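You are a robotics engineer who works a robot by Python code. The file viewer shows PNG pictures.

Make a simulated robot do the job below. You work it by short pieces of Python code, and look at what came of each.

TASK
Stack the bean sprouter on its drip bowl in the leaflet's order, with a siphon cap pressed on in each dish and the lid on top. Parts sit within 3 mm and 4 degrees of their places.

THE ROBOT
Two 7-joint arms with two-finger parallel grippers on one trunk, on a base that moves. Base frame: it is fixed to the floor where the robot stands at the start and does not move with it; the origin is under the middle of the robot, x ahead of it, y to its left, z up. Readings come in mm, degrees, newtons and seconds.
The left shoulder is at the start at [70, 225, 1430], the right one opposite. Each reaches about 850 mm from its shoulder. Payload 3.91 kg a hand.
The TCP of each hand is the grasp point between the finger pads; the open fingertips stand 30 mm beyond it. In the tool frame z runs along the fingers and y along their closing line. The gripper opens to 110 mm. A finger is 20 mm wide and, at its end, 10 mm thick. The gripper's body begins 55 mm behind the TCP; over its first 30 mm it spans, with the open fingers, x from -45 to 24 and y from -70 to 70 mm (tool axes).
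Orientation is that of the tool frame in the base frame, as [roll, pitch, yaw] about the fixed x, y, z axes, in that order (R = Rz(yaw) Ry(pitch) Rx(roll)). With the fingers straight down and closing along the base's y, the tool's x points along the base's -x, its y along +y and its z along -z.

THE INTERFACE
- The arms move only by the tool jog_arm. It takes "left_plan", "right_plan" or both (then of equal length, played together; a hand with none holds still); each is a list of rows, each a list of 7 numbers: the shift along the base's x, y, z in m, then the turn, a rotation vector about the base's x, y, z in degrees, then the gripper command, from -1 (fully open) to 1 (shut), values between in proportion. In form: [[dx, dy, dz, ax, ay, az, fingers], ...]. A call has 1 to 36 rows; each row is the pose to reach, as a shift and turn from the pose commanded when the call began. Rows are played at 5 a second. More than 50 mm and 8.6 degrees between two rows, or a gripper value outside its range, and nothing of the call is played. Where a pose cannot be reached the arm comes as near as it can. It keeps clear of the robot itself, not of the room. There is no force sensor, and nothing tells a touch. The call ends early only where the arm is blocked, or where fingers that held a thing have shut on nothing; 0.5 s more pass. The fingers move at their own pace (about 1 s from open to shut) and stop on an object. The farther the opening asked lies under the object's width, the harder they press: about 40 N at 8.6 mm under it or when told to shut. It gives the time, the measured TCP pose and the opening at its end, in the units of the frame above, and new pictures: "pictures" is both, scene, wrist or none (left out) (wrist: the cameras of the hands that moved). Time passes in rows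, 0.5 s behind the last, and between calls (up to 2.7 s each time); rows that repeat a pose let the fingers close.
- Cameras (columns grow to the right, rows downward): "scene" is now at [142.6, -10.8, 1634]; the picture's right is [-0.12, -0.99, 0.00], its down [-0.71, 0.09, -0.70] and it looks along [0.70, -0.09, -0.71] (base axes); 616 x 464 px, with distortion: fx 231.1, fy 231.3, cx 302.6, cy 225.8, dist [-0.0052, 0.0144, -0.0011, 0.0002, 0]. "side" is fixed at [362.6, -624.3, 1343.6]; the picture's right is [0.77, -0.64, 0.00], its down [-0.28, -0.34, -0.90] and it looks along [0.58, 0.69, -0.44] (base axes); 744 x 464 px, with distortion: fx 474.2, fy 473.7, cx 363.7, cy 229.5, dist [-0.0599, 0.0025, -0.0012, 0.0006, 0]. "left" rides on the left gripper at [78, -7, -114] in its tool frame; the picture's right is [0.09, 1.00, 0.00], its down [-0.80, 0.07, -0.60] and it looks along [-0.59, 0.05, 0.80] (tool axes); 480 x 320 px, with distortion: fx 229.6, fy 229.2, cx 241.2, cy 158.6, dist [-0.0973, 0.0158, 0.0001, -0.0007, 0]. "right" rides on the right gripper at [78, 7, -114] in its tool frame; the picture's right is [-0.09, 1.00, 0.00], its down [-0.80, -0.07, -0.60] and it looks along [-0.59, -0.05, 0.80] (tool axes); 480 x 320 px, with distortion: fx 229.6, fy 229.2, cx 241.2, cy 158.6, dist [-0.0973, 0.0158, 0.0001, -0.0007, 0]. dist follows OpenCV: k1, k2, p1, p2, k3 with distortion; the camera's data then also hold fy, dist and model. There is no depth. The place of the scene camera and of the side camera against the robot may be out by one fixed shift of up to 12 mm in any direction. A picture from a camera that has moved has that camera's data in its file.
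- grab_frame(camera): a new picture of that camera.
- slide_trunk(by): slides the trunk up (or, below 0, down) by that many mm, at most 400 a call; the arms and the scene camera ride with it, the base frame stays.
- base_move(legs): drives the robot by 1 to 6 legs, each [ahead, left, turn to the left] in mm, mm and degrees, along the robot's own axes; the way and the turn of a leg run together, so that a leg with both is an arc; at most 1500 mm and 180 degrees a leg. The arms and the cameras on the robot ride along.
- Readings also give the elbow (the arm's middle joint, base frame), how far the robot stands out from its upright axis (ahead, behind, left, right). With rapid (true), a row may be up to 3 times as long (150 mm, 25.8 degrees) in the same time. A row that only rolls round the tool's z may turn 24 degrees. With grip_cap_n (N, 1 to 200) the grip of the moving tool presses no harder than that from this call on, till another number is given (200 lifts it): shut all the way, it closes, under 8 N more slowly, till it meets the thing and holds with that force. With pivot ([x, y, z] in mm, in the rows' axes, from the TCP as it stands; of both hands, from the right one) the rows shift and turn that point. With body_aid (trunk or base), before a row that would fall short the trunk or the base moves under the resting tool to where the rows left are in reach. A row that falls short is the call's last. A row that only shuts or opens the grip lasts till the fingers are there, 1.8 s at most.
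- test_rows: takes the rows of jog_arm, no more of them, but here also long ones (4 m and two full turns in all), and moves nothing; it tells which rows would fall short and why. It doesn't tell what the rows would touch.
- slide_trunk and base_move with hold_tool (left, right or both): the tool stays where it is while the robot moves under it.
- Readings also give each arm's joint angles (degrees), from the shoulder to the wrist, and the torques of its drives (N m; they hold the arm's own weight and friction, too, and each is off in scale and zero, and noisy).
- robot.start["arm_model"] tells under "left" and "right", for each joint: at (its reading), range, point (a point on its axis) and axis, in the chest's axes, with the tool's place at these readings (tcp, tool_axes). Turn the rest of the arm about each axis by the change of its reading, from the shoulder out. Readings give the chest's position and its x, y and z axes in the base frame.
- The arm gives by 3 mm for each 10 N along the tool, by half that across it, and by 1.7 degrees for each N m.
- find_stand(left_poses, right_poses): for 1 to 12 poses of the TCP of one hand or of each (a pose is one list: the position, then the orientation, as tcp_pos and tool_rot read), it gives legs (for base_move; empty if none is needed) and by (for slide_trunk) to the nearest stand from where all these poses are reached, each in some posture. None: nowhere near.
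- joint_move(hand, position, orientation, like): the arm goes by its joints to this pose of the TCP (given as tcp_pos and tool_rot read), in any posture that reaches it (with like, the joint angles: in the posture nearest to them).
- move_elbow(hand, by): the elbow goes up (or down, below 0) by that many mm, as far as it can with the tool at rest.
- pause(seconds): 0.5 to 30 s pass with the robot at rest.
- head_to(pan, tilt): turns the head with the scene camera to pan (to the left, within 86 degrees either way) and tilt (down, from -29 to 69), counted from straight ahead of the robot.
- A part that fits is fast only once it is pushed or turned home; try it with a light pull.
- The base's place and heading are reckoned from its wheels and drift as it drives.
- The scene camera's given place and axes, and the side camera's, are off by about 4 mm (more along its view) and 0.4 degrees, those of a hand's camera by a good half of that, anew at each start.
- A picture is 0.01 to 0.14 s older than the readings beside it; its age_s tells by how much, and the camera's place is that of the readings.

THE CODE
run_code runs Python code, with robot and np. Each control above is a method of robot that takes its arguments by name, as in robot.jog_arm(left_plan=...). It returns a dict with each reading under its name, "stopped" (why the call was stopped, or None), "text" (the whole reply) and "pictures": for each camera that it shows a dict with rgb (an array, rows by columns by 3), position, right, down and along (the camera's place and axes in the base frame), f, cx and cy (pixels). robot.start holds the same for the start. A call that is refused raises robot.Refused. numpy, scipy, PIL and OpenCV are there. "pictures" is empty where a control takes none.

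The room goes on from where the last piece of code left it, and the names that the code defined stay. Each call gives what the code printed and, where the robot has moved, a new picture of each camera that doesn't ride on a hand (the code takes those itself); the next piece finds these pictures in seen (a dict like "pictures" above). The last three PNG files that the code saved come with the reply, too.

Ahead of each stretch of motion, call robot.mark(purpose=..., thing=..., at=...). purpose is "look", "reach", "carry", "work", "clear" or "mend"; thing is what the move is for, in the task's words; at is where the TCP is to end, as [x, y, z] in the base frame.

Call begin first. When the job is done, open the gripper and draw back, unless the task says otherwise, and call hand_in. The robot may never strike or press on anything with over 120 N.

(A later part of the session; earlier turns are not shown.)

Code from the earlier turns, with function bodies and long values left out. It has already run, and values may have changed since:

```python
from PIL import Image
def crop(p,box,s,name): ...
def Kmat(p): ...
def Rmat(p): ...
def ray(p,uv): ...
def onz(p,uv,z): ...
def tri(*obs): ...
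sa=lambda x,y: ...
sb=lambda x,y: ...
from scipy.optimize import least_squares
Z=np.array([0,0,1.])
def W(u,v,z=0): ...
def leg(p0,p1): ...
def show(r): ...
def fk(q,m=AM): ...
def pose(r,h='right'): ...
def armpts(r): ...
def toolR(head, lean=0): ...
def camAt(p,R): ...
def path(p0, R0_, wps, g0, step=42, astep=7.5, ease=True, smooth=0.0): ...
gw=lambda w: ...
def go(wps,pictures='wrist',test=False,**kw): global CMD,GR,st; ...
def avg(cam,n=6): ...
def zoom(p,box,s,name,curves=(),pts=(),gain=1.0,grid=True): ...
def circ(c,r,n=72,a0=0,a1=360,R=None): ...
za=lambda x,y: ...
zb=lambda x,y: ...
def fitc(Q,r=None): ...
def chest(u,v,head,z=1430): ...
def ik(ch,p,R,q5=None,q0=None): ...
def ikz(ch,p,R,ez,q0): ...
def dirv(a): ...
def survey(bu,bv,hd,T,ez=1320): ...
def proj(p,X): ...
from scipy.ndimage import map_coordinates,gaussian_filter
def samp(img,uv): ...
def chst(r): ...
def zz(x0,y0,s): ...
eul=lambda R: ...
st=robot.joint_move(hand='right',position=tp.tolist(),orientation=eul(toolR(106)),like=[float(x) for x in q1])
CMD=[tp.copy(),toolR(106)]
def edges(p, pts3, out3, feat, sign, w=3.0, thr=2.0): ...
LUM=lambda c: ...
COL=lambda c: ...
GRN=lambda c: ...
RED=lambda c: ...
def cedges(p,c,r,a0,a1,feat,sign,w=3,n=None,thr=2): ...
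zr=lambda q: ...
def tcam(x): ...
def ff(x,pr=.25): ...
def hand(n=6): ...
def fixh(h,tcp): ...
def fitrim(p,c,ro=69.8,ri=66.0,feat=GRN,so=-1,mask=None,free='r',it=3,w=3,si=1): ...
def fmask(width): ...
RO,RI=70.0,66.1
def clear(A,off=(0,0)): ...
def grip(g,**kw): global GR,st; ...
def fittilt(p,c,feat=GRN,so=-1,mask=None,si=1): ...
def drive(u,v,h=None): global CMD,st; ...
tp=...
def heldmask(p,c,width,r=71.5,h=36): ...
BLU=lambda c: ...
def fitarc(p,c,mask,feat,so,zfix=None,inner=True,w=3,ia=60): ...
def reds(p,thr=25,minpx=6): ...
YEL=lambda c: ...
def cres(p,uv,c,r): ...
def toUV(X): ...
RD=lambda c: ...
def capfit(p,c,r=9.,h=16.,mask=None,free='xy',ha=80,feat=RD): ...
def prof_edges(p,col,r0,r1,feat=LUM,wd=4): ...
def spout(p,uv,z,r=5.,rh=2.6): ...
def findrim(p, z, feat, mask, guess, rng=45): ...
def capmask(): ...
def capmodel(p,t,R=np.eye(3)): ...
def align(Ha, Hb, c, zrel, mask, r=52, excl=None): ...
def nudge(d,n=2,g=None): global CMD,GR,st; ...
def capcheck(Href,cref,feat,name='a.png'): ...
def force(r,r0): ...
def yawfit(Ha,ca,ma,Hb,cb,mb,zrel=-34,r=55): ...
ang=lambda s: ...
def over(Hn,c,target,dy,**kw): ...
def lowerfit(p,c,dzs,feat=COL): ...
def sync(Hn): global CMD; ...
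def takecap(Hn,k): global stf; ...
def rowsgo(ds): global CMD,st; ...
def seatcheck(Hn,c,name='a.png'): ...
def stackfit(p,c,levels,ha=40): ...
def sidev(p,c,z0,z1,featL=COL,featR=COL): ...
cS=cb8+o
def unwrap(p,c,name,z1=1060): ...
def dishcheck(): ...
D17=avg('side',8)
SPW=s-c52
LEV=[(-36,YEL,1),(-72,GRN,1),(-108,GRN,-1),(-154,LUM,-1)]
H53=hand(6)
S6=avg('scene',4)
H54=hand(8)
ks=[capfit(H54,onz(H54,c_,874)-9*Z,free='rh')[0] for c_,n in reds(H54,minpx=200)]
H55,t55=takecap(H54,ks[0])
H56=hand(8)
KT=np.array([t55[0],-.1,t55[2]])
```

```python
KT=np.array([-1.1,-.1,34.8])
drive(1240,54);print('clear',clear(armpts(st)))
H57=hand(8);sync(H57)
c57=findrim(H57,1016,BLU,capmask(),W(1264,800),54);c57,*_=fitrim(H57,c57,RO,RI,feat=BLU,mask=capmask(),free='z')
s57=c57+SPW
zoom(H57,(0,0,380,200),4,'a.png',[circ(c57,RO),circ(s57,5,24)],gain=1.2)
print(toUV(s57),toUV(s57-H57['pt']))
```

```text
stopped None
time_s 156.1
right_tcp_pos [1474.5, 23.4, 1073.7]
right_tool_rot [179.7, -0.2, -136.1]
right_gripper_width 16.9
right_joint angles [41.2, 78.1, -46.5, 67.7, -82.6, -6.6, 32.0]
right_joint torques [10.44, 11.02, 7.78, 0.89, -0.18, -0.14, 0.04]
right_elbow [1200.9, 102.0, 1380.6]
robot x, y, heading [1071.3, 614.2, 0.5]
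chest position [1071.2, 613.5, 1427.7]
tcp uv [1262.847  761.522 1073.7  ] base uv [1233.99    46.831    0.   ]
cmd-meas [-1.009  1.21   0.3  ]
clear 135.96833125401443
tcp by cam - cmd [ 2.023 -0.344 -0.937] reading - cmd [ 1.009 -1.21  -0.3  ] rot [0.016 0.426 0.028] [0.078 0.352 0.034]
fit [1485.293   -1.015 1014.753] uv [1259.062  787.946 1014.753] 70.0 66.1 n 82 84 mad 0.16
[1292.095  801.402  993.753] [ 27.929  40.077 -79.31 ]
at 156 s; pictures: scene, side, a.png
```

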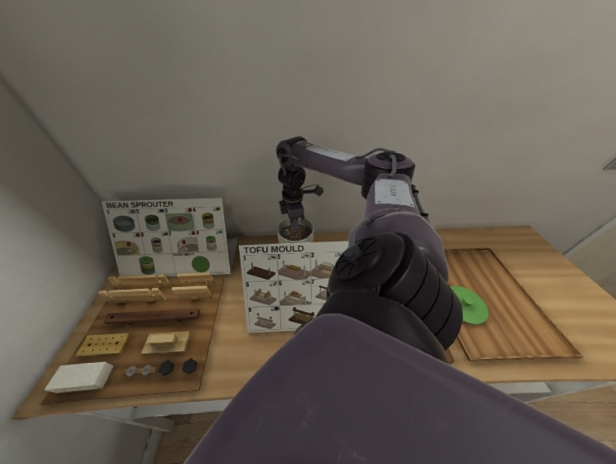

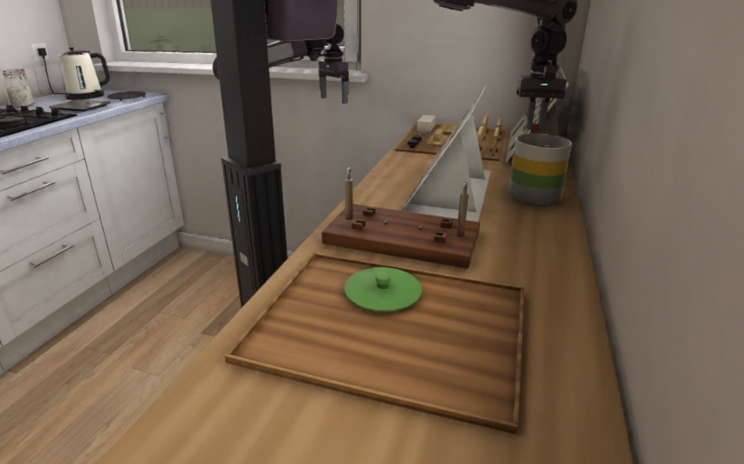

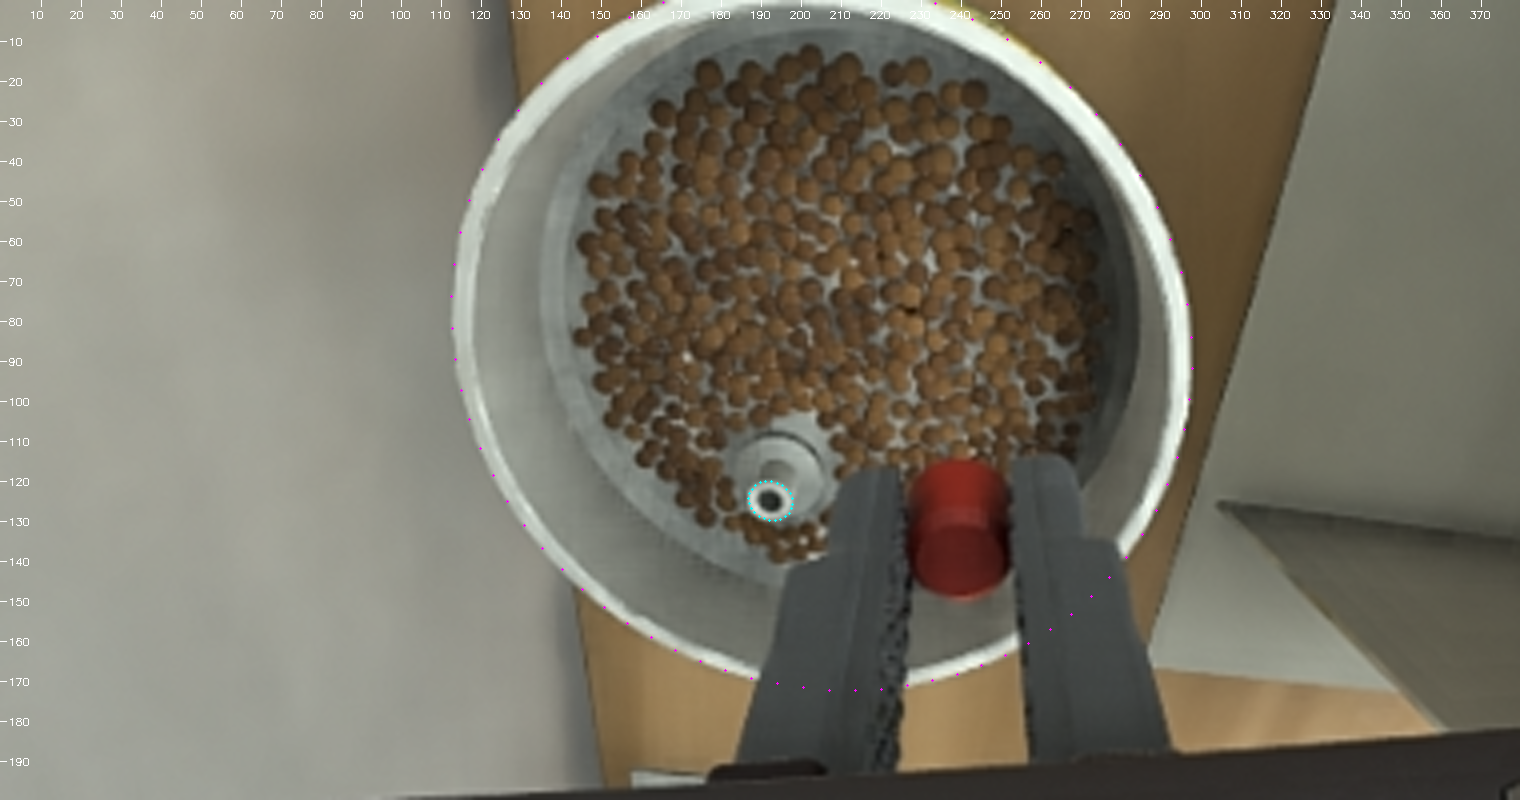

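```python
s57,_=spout(H57,proj(H57,s57),c57[2]-21);SP=s57-c57;print(SP,ang(SP))
d=s57-(H57['pt']+H57['Rt']@KT)+4.*Z
go([(CMD[0]+d*[1,1,.4],CMD[1],1.),(CMD[0]+d,CMD[1],1.)],step=18,smooth=.6);show(st);print('clear',clear(armpts(st)))
H58,e=capcheck(H57,c57,BLU)
```

```text
spout [1520.576    4.988  993.753] 5.07 2.64 36 36 0.04
[ 35.283   6.003 -21.   ] 9.656174406194433
stopped None
time_s 158.5
right_tcp_pos [1520.9, 6.5, 1033.3]
right_tool_rot [179.7, -0.3, -136.1]
right_gripper_width 16.9
right_joint angles [51.8, 63.5, -50.2, 42.1, -81.2, -14.3, 18.2]
right_joint torques [12.53, 9.84, 5.67, 1.91, -0.19, -0.16, -0.01]
right_elbow [1265.2, 132.1, 1348.7]
robot x, y, heading [1071.3, 614.2, 0.6]
chest position [1072.9, 613.5, 1428.8]
tcp uv [1293.241  800.442 1033.3  ] base uv [1233.99    46.831    0.   ]
clear 175.99068194360183
tcp by cam - cmd [1.107 1.954 0.926] reading - cmd [1.434 2.645 0.423] rot [0.068 0.431 0.034] [0.008 0.424 0.003]
fit [1485.168   -1.829 1014.927] uv [1258.525  788.57  1014.927] 70.0 66.1 n 72 50 mad 0.13
spout - cap: rim [-0.722 -2.366 -5.071] beans [-0.272 -2.593 -5.365] 0.77
at 159 s; pictures: scene, side, a.png
```

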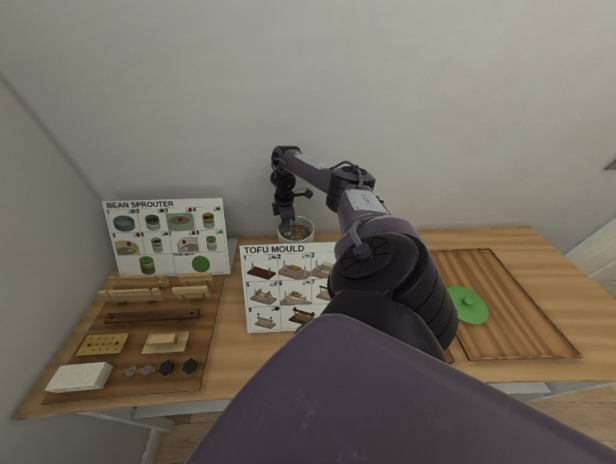

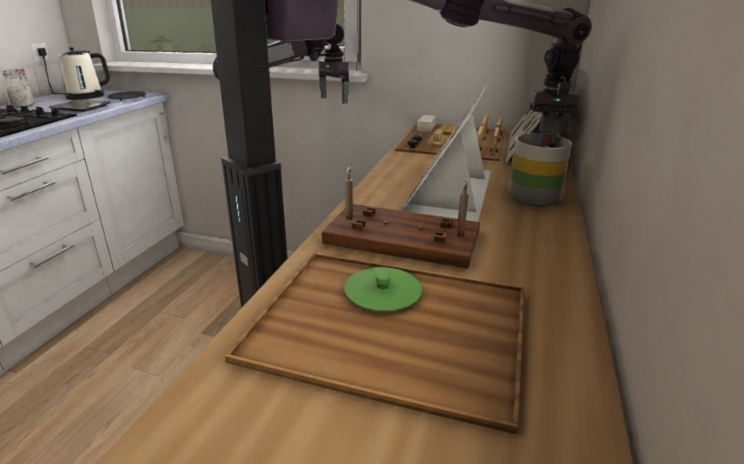

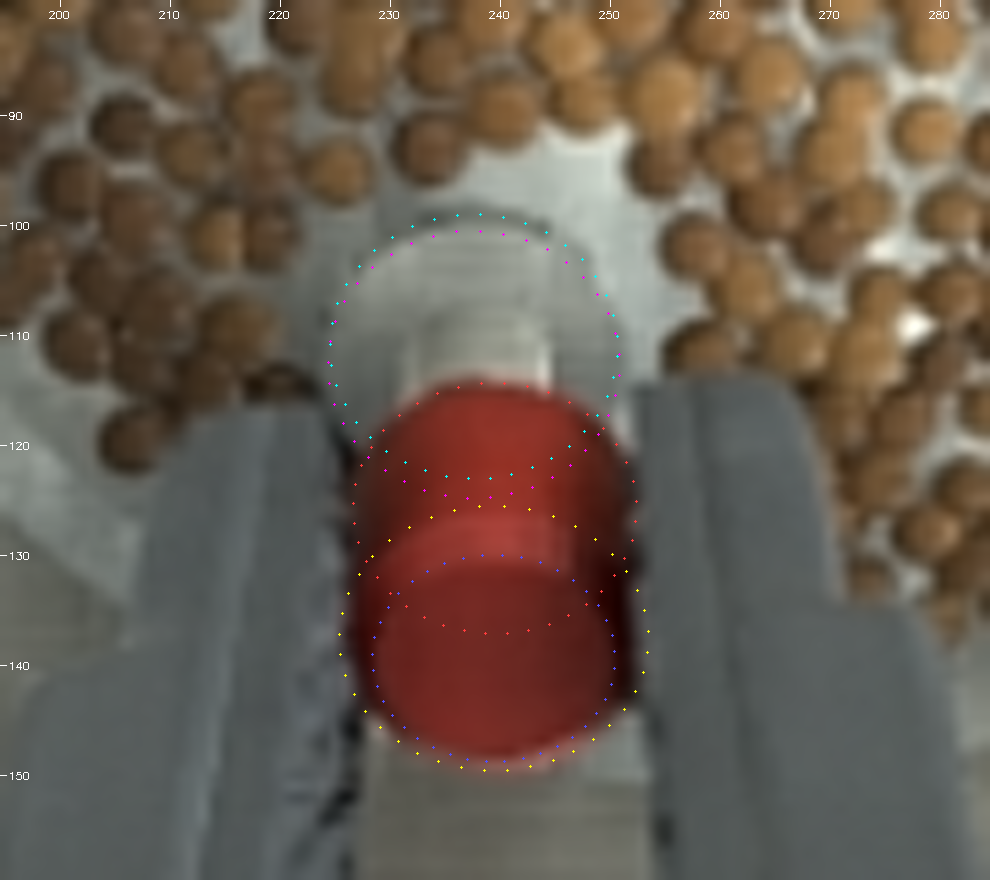

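```python
stf=st
rowsgo([[-.1,-.9,-1.5],[-.2,-1.75,-3]])
H59,e=capcheck(H57,c57,BLU)
if np.linalg.norm(e[:2])<.9:
    robot.mark(purpose='work',thing='siphon cap',at=(CMD[0]-14*Z).tolist())
    rowsgo([[e[0]*.3,e[1]*.3,z] for z in(-2.5,-5,-7.5)])
    H60,e=capcheck(H57,c57,BLU)
```

```text
F [-0.615 -0.235  1.078] w 16.9
tcp by cam - cmd [0.032 1.591 2.491] reading - cmd [0.734 2.495 1.623] rot [ 0.055  0.453 -0.048] [0.152 0.563 0.102]
fit [1484.907   -1.885 1016.336] uv [1258.273  788.479 1016.336] 70.0 66.1 n 69 53 mad 0.12
spout - cap: rim [ 0.304 -0.301 -2.227] beans [ 0.742 -0.606 -2.485] 0.79
F [-1.174 -0.437  1.133] w 16.9
tcp by cam - cmd [ 1.081  2.576 -0.195] reading - cmd [0.877 1.931 0.223] rot [-0.032  0.56   0.162] [0.08  0.494 0.003]
fit [1485.885   -0.98  1014.724] uv [1259.582  788.23  1014.724] 70.0 66.1 n 58 52 mad 0.11
spout - cap: rim [ 0.144 -0.195  6.349] beans [ 0.592 -0.54   6.075] 0.82
at 160 s; pictures: scene, side, a.png
```

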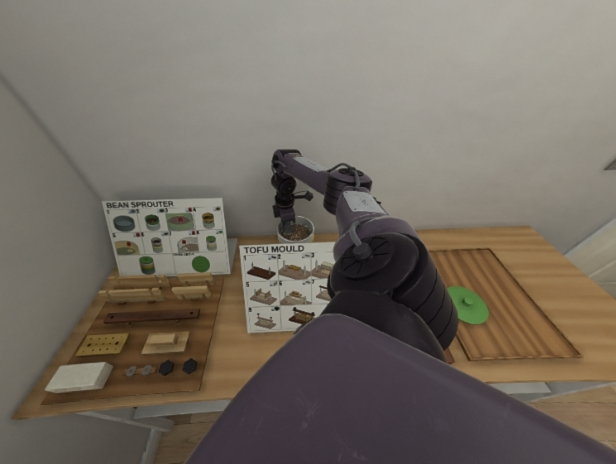

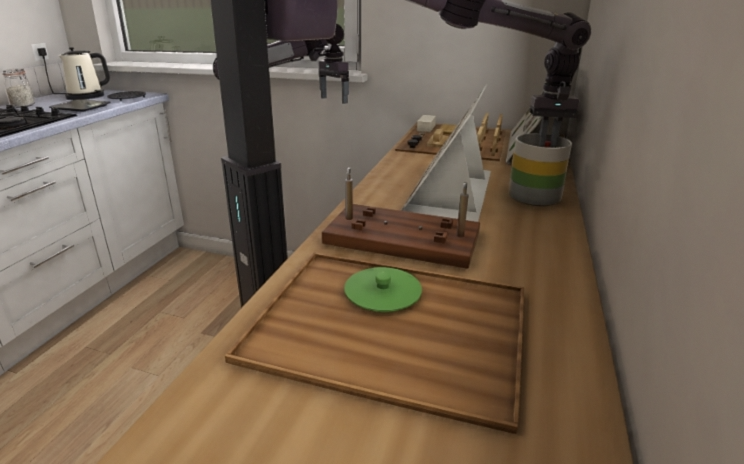

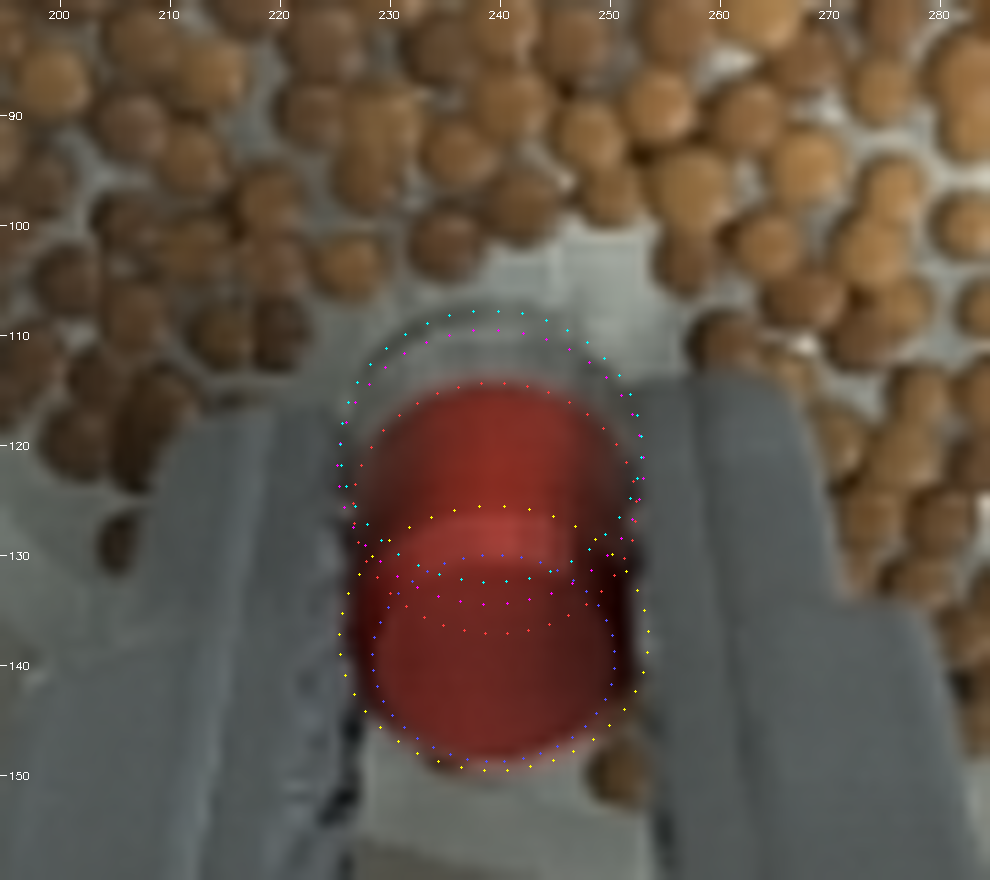

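```python
rowsgo([[0,0,z] for z in(-3.2,-6.4,-9.6,-12.8)])
H61,e=capcheck(H57,c57,BLU,'c.png')
assert e[2]>9.5
rowsgo([[-.2,-.4,z] for z in(4,8,10.8)])
H62,e=capcheck(H57,c57,BLU)
print('hand vs dish since last',align(H61,H62,c57,-34,capmask(),excl=c57+SP)[0]-(H62['pt']-H61['pt']),'hand rose',H62['pt']-H61['pt'],H62['tcp'][0]-H61['tcp'][0])
D18=avg('side',8);Image.fromarray(np.hstack([unwrap(D17,cS,None,1090),unwrap(D18,cS,None,1090)])).save('b.png')
```

```text
F [-2.035 -0.041 16.767] w 16.9
tcp by cam - cmd [0.828 1.75  9.134] reading - cmd [0.377 1.031 8.823] rot [ 0.064  0.325 -0.044] [-0.067  0.213  0.004]
fit [1486.284   -1.213 1015.735] uv [1259.798  788.639 1015.735] 70.0 66.1 n 59 52 mad 0.13
spout - cap: rim [ 0.651  0.343 10.828] beans [ 1.071 -0.01  10.396] 0.85
F [-0.241 -0.122 -1.301] w 16.9
tcp by cam - cmd [2.365 2.395 0.91 ] reading - cmd [1.477 1.031 0.723] rot [0.085 0.364 0.054] [0.007 0.424 0.203]
fit [1487.574   -0.971 1018.535] uv [1261.02   789.118 1018.535] 70.0 66.1 n 57 53 mad 0.15
spout - cap: rim [ 0.63   0.325 11.051] beans [ 1.071 -0.04  10.672] 0.85
hand vs dish since last [-0.033 -0.031  0.237] hand rose [1.337 0.245 2.576] [ 0.9 -0.4  2.7]
at 162 s; pictures: scene, side, c.png, a.png, b.png
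```

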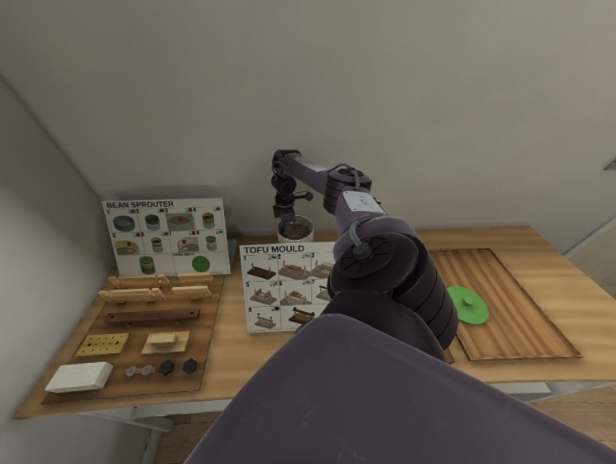

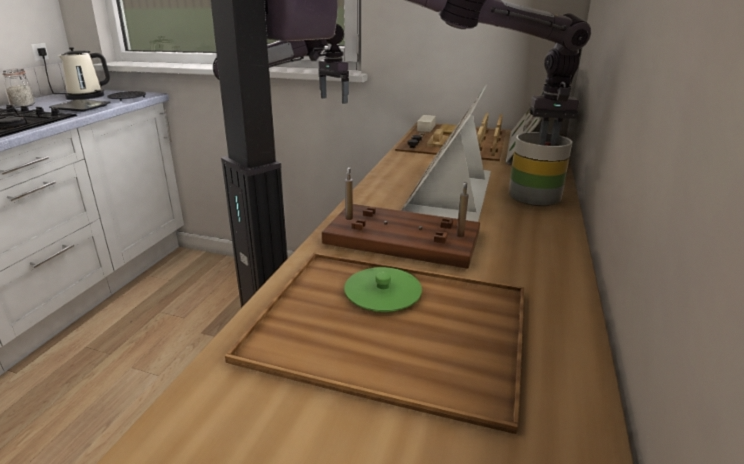

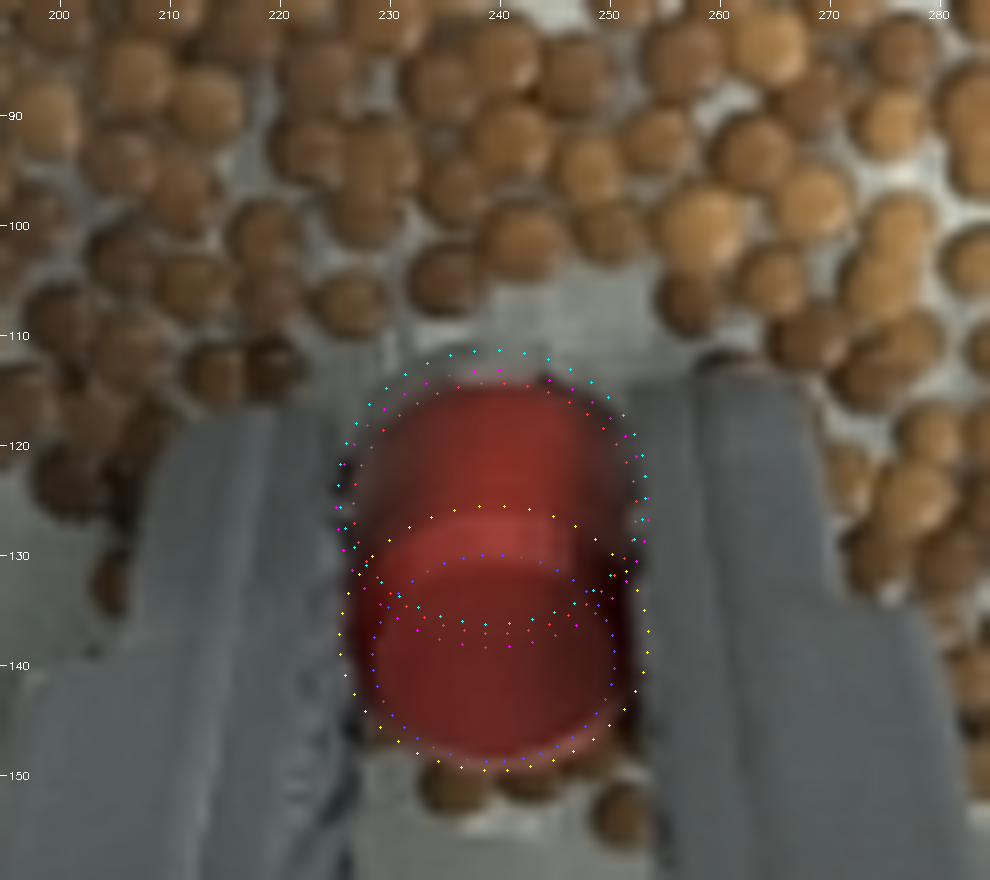

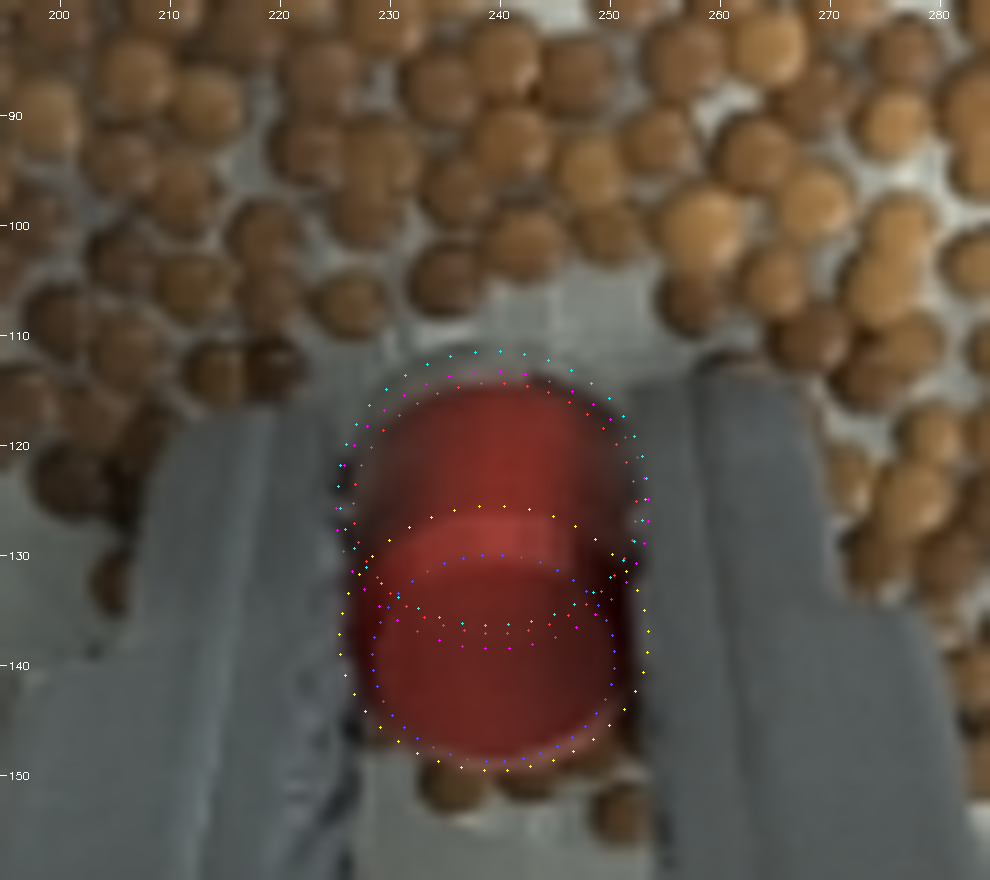

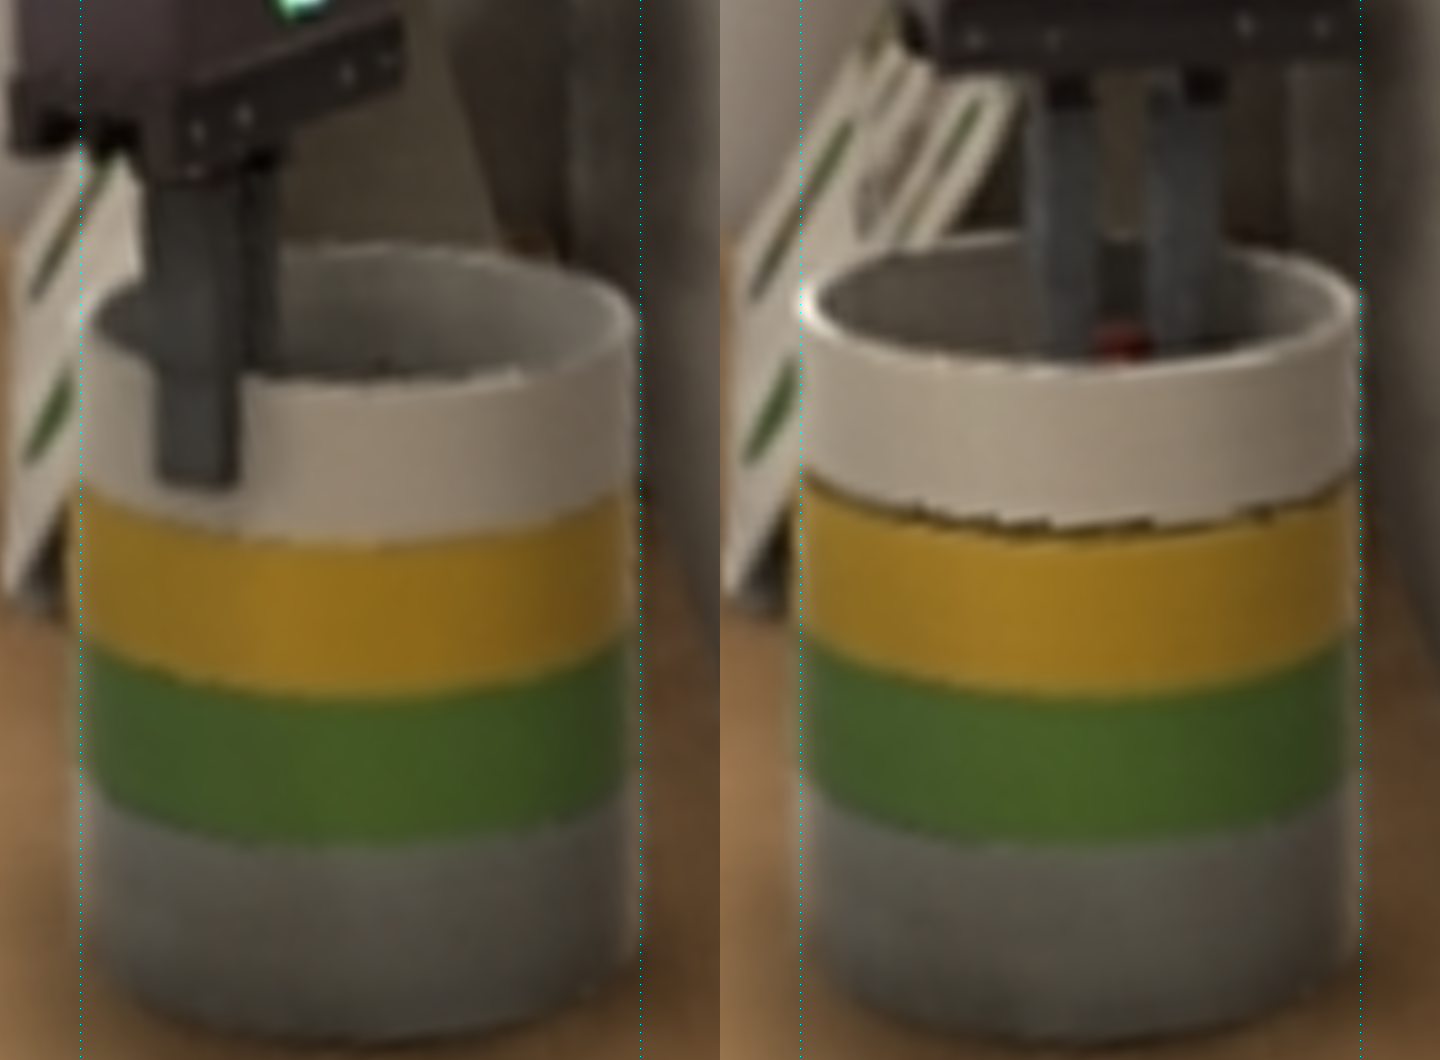

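```python
def tablealign(Ha,Hb,ca):
    g=np.array([W(u,v,861.5) for u in np.arange(1100,1700,1.5) for v in np.arange(630,920,1.5)])
    ok=np.ones(len(g),bool)
    for H in(Ha,Hb):
        uv=proj(H,g);ok&=heldmask(H,ca,18,r=75,h=160)(uv)&(uv[:,1]>3)&(uv[:,0]>3)&(uv[:,0]<476)&(uv[:,1]<200)
    g=g[ok]
    def F(H):
        l=np.log(LUM(H['rgbf'])+5);return gaussian_filter(l,1.2)-gaussian_filter(l,4)
    a=map_coordinates(F(Ha),proj(Ha,g).T[::-1],order=1);Fb=F(Hb)
    f=least_squares(lambda x:map_coordinates(Fb,proj(Hb,g+[x[0]-5,x[1]-5,0]).T[::-1],order=1)-a,5*np.ones(2),diff_step=.02,loss='soft_l1',f_scale=.05)
    return f.x-5,len(g),round(f.fun.std()/a.std(),2)
Image.fromarray(np.vstack([zoom(H,(0,0,480,205),3,None,gain=1.3) for H in(H60,H62)])).save('a.png')
est=lambda H,c:c[:2]+(H['tcp'][0]-H['pt'])[:2]/2
for n,H in(('57',H57),('58',H58),('59',H59),('60',H60),('61',H61),('62',H62)):
    c,*_=fitrim(H,c57+[0,0,1],RO,RI,feat=BLU,mask=capmask(),free='z',w=4,it=4);print(n,est(H,c))
for D in(D17,D18): print(sidev(D,cS,982,1004),sidev(D,cS,944,968),sidev(D,cS,908,934))
```

```text
fit [1485.304   -1.007 1014.752] uv [1259.076  787.946 1014.752] 70.0 66.1 n 82 86 mad 0.14
57 [1484.797   -1.441]
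fit [1485.168   -1.829 1014.927] uv [1258.525  788.57  1014.927] 70.0 66.1 n 72 50 mad 0.13
58 [1485.332   -1.483]
fit [1484.907   -1.885 1016.336] uv [1258.273  788.479 1016.336] 70.0 66.1 n 69 53 mad 0.12
59 [1485.258   -1.433]
fit [1485.885   -0.98  1014.724] uv [1259.582  788.23  1014.724] 70.0 66.1 n 58 52 mad 0.11
60 [1485.783   -1.303]
fit [1486.284   -1.213 1015.735] uv [1259.798  788.639 1015.735] 70.0 66.1 n 59 52 mad 0.13
61 [1486.058   -1.572]
fit [1487.575   -0.972 1018.534] uv [1261.02   789.118 1018.534] 70.0 66.1 n 57 53 mad 0.15
62 [1487.131   -1.653]
([np.float64(-2.2), np.float64(-1.1)], np.float64(-1.65)) ([np.float64(-3.0), np.float64(-0.7)], np.float64(-1.85)) ([np.float64(1.3), np.float64(-4.0)], np.float64(-1.35))
([np.float64(-1.5), np.float64(-0.1)], np.float64(-0.8)) ([np.float64(-1.7), np.float64(0.1)], np.float64(-0.8)) ([np.float64(1.0), np.float64(0.1)], np.float64(0.55))
at 162 s; pictures: a.png
```

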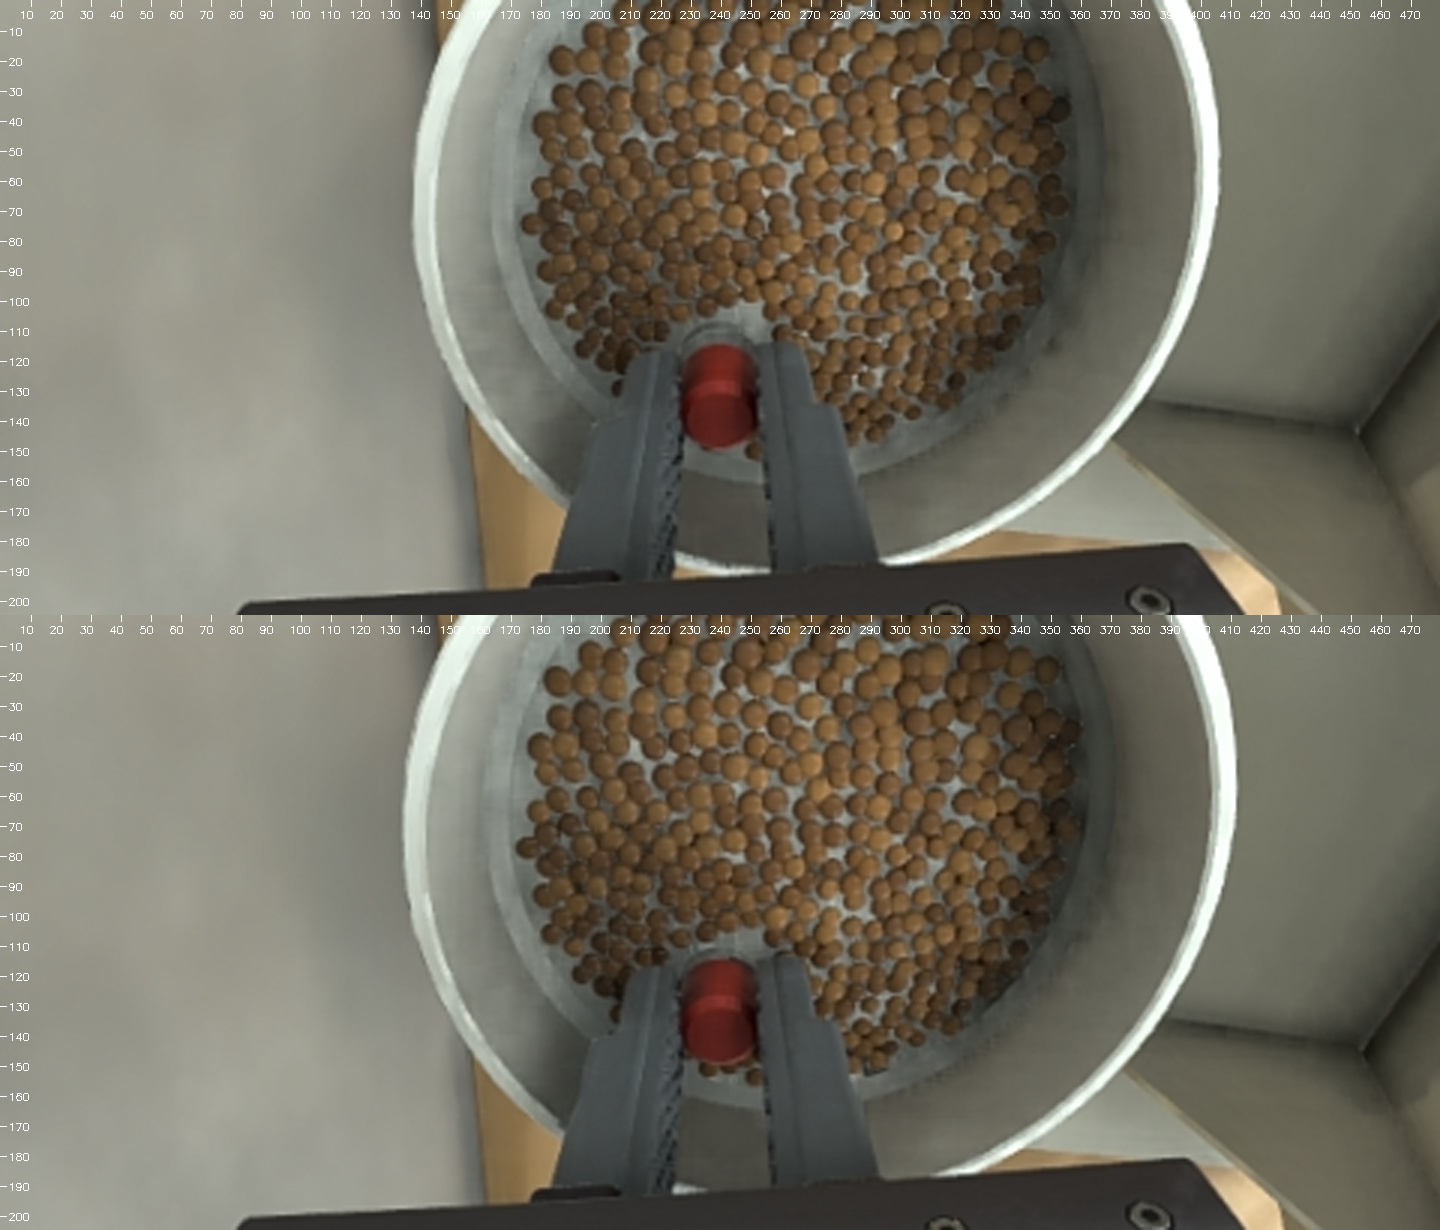

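```python
rowsgo([[-1.5,-.35,-1.2],[-1.5,-.35,-2.4],[-1.5,-.35,-3.6]])
H63=hand(6);c63,*_=fitrim(H63,c57+[0,0,1],RO,RI,feat=BLU,mask=capmask(),free='z',w=4,it=4);e=est(H63,c63)-[1484.65,-2.1];print('from target',e)
assert np.linalg.norm(e)<1.5
tp=np.r_[c63[:2],CMD[0][2]+54]+W(-40,-33)
robot.mark(purpose='clear',thing='siphon cap',at=tp.tolist())
grip(gw(24))
go([(CMD[0]+[0,0,38],CMD[1],gw(24)),(tp,CMD[1],gw(24))],step=26,smooth=.5);show(st)
H64=hand(8);c64=fittilt(H64,c63,feat=BLU,mask=fmask(24));stackfit(H64,c64,LEV,30)
seatcheck(H64,c64)
zoom(H64,(60,0,360,210),5,'b.png',[circ(c64,RO),circ(c64-36*Z,RO)],gain=1.2)
D19=avg('side',8);unwrap(D19,cS,'c.png',1090);
```

```text
F [0.055 0.573 3.266] w 16.9
tcp by cam - cmd [2.655 1.978 1.984] reading - cmd [1.677 0.181 1.323] rot [0.088 0.108 0.079] [0.075 0.211 0.104]
fit [1486.604   -1.708 1015.638] uv [1259.806  789.228 1015.638] 70.0 66.1 n 58 53 mad 0.15
from target [ 1.465 -0.506]
Traceback (most recent call last):
  File "code83", line 4, in <module>
    assert np.linalg.norm(e)<1.5
           ^^^^^^^^^^^^^^^^^^^^^
AssertionError
at 163 s; pictures: scene, side
```

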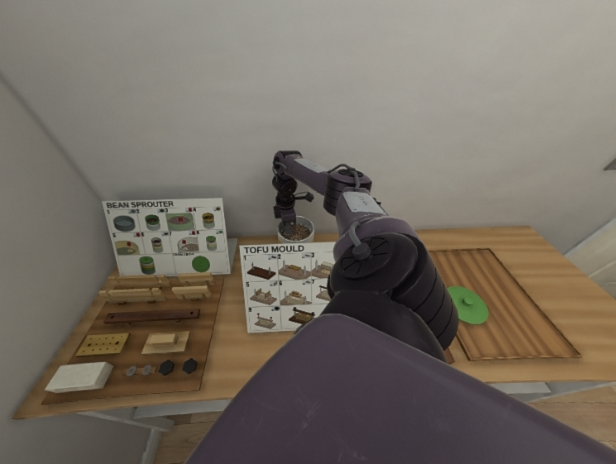

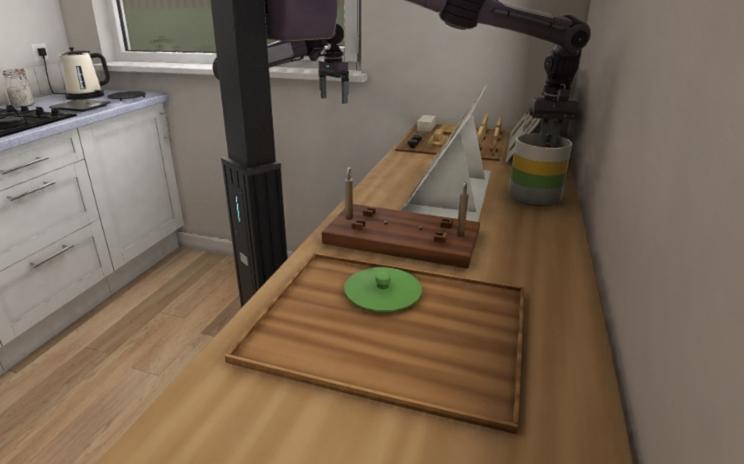

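```python
rowsgo([[-.7,.05,.2],[-1.3,.1,.3]])
H63=hand(6);c63,*_=fitrim(H63,c57+[0,0,1],RO,RI,feat=BLU,mask=capmask(),free='z',w=4,it=4);e=est(H63,c63)-[1484.65,-2.1];print('from target',e)
assert np.linalg.norm(e)<1.6
tp=np.r_[c63[:2],CMD[0][2]+54]+W(-40,-33)
robot.mark(purpose='clear',thing='siphon cap',at=tp.tolist())
grip(gw(24))
go([(CMD[0]+[0,0,38],CMD[1],gw(24)),(tp,CMD[1],gw(24))],step=26,smooth=.5);show(st)
H64=hand(8);c64=fittilt(H64,c63,feat=BLU,mask=fmask(24));stackfit(H64,c64,LEV,30)
zoom(H64,(60,0,360,210),5,'b.png',[circ(c64,RO),circ(c64-36*Z,RO)],gain=1.2)
D19=avg('side',8);unwrap(D19,cS,'c.png',1090);
seatcheck(H64,c64)
```

```text
F [ 0.979 -1.173  4.355] w 16.9
tcp by cam - cmd [1.866 2.708 1.51 ] reading - cmd [2.477 1.181 0.723] rot [0.03  0.225 0.027] [0.003 0.141 0.004]
fit [1484.436   -0.828 1015.52 ] uv [1258.434  787.333 1015.52 ] 70.0 66.1 n 56 52 mad 0.15
from target [0.091 0.508]
width 24.0 None
stopped None
time_s 168.1
right_tcp_pos [1435.0, 8.7, 1073.0]
right_tool_rot [179.9, -0.1, -136.1]
right_gripper_width 24.0
right_joint angles [35.5, 87.7, -50.6, 75.5, -75.0, 1.8, 33.8]
right_joint torques [7.9, 13.59, 7.59, 0.46, -0.03, -0.02, 0.05]
right_elbow [1169.7, 92.6, 1413.8]
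robot x, y, heading [1071.3, 614.2, 0.6]
chest position [1071.4, 613.2, 1429.4]
tcp uv [1221.559  753.056 1073.   ] base uv [1233.99    46.831    0.   ]
tcp by cam - cmd [1.33  2.869 2.241] reading - cmd [1.974 2.739 1.923] rot [0.042 0.3   0.007] [0.003 0.141 0.004]
fit [1483.704   -1.218 1015.019] uv [1257.607  787.276 1015.019] 70.0 66.1 n 23 69 mad 0.13
  with tilt [-0.097 -0.001  0.411  0.418  0.054] mad 0.12 in tool [-28.778 -41.701  58.033]
   edge -36 [0.036 0.105] uv [ 0.086 -0.07 ] 60 0.04
   edge -72 [1.264 0.353] uv [1.259 0.37 ] 60 0.08
   edge -108 [ 0.485 -1.582] uv [-0.427  1.599] 60 0.06
   edge -154 [ 0.539 -1.501] uv [-0.339  1.559] 60 0.07
cap [1518.987    4.785  982.019] uv [1290.71   800.882  982.019] r 9.0 h 16.0 0 0 mad nan tool [-58.47  -61.979  90.852]
cap - seat [0. 0. 0.]
at 168 s; pictures: scene, side, b.png, c.png, a.png
```

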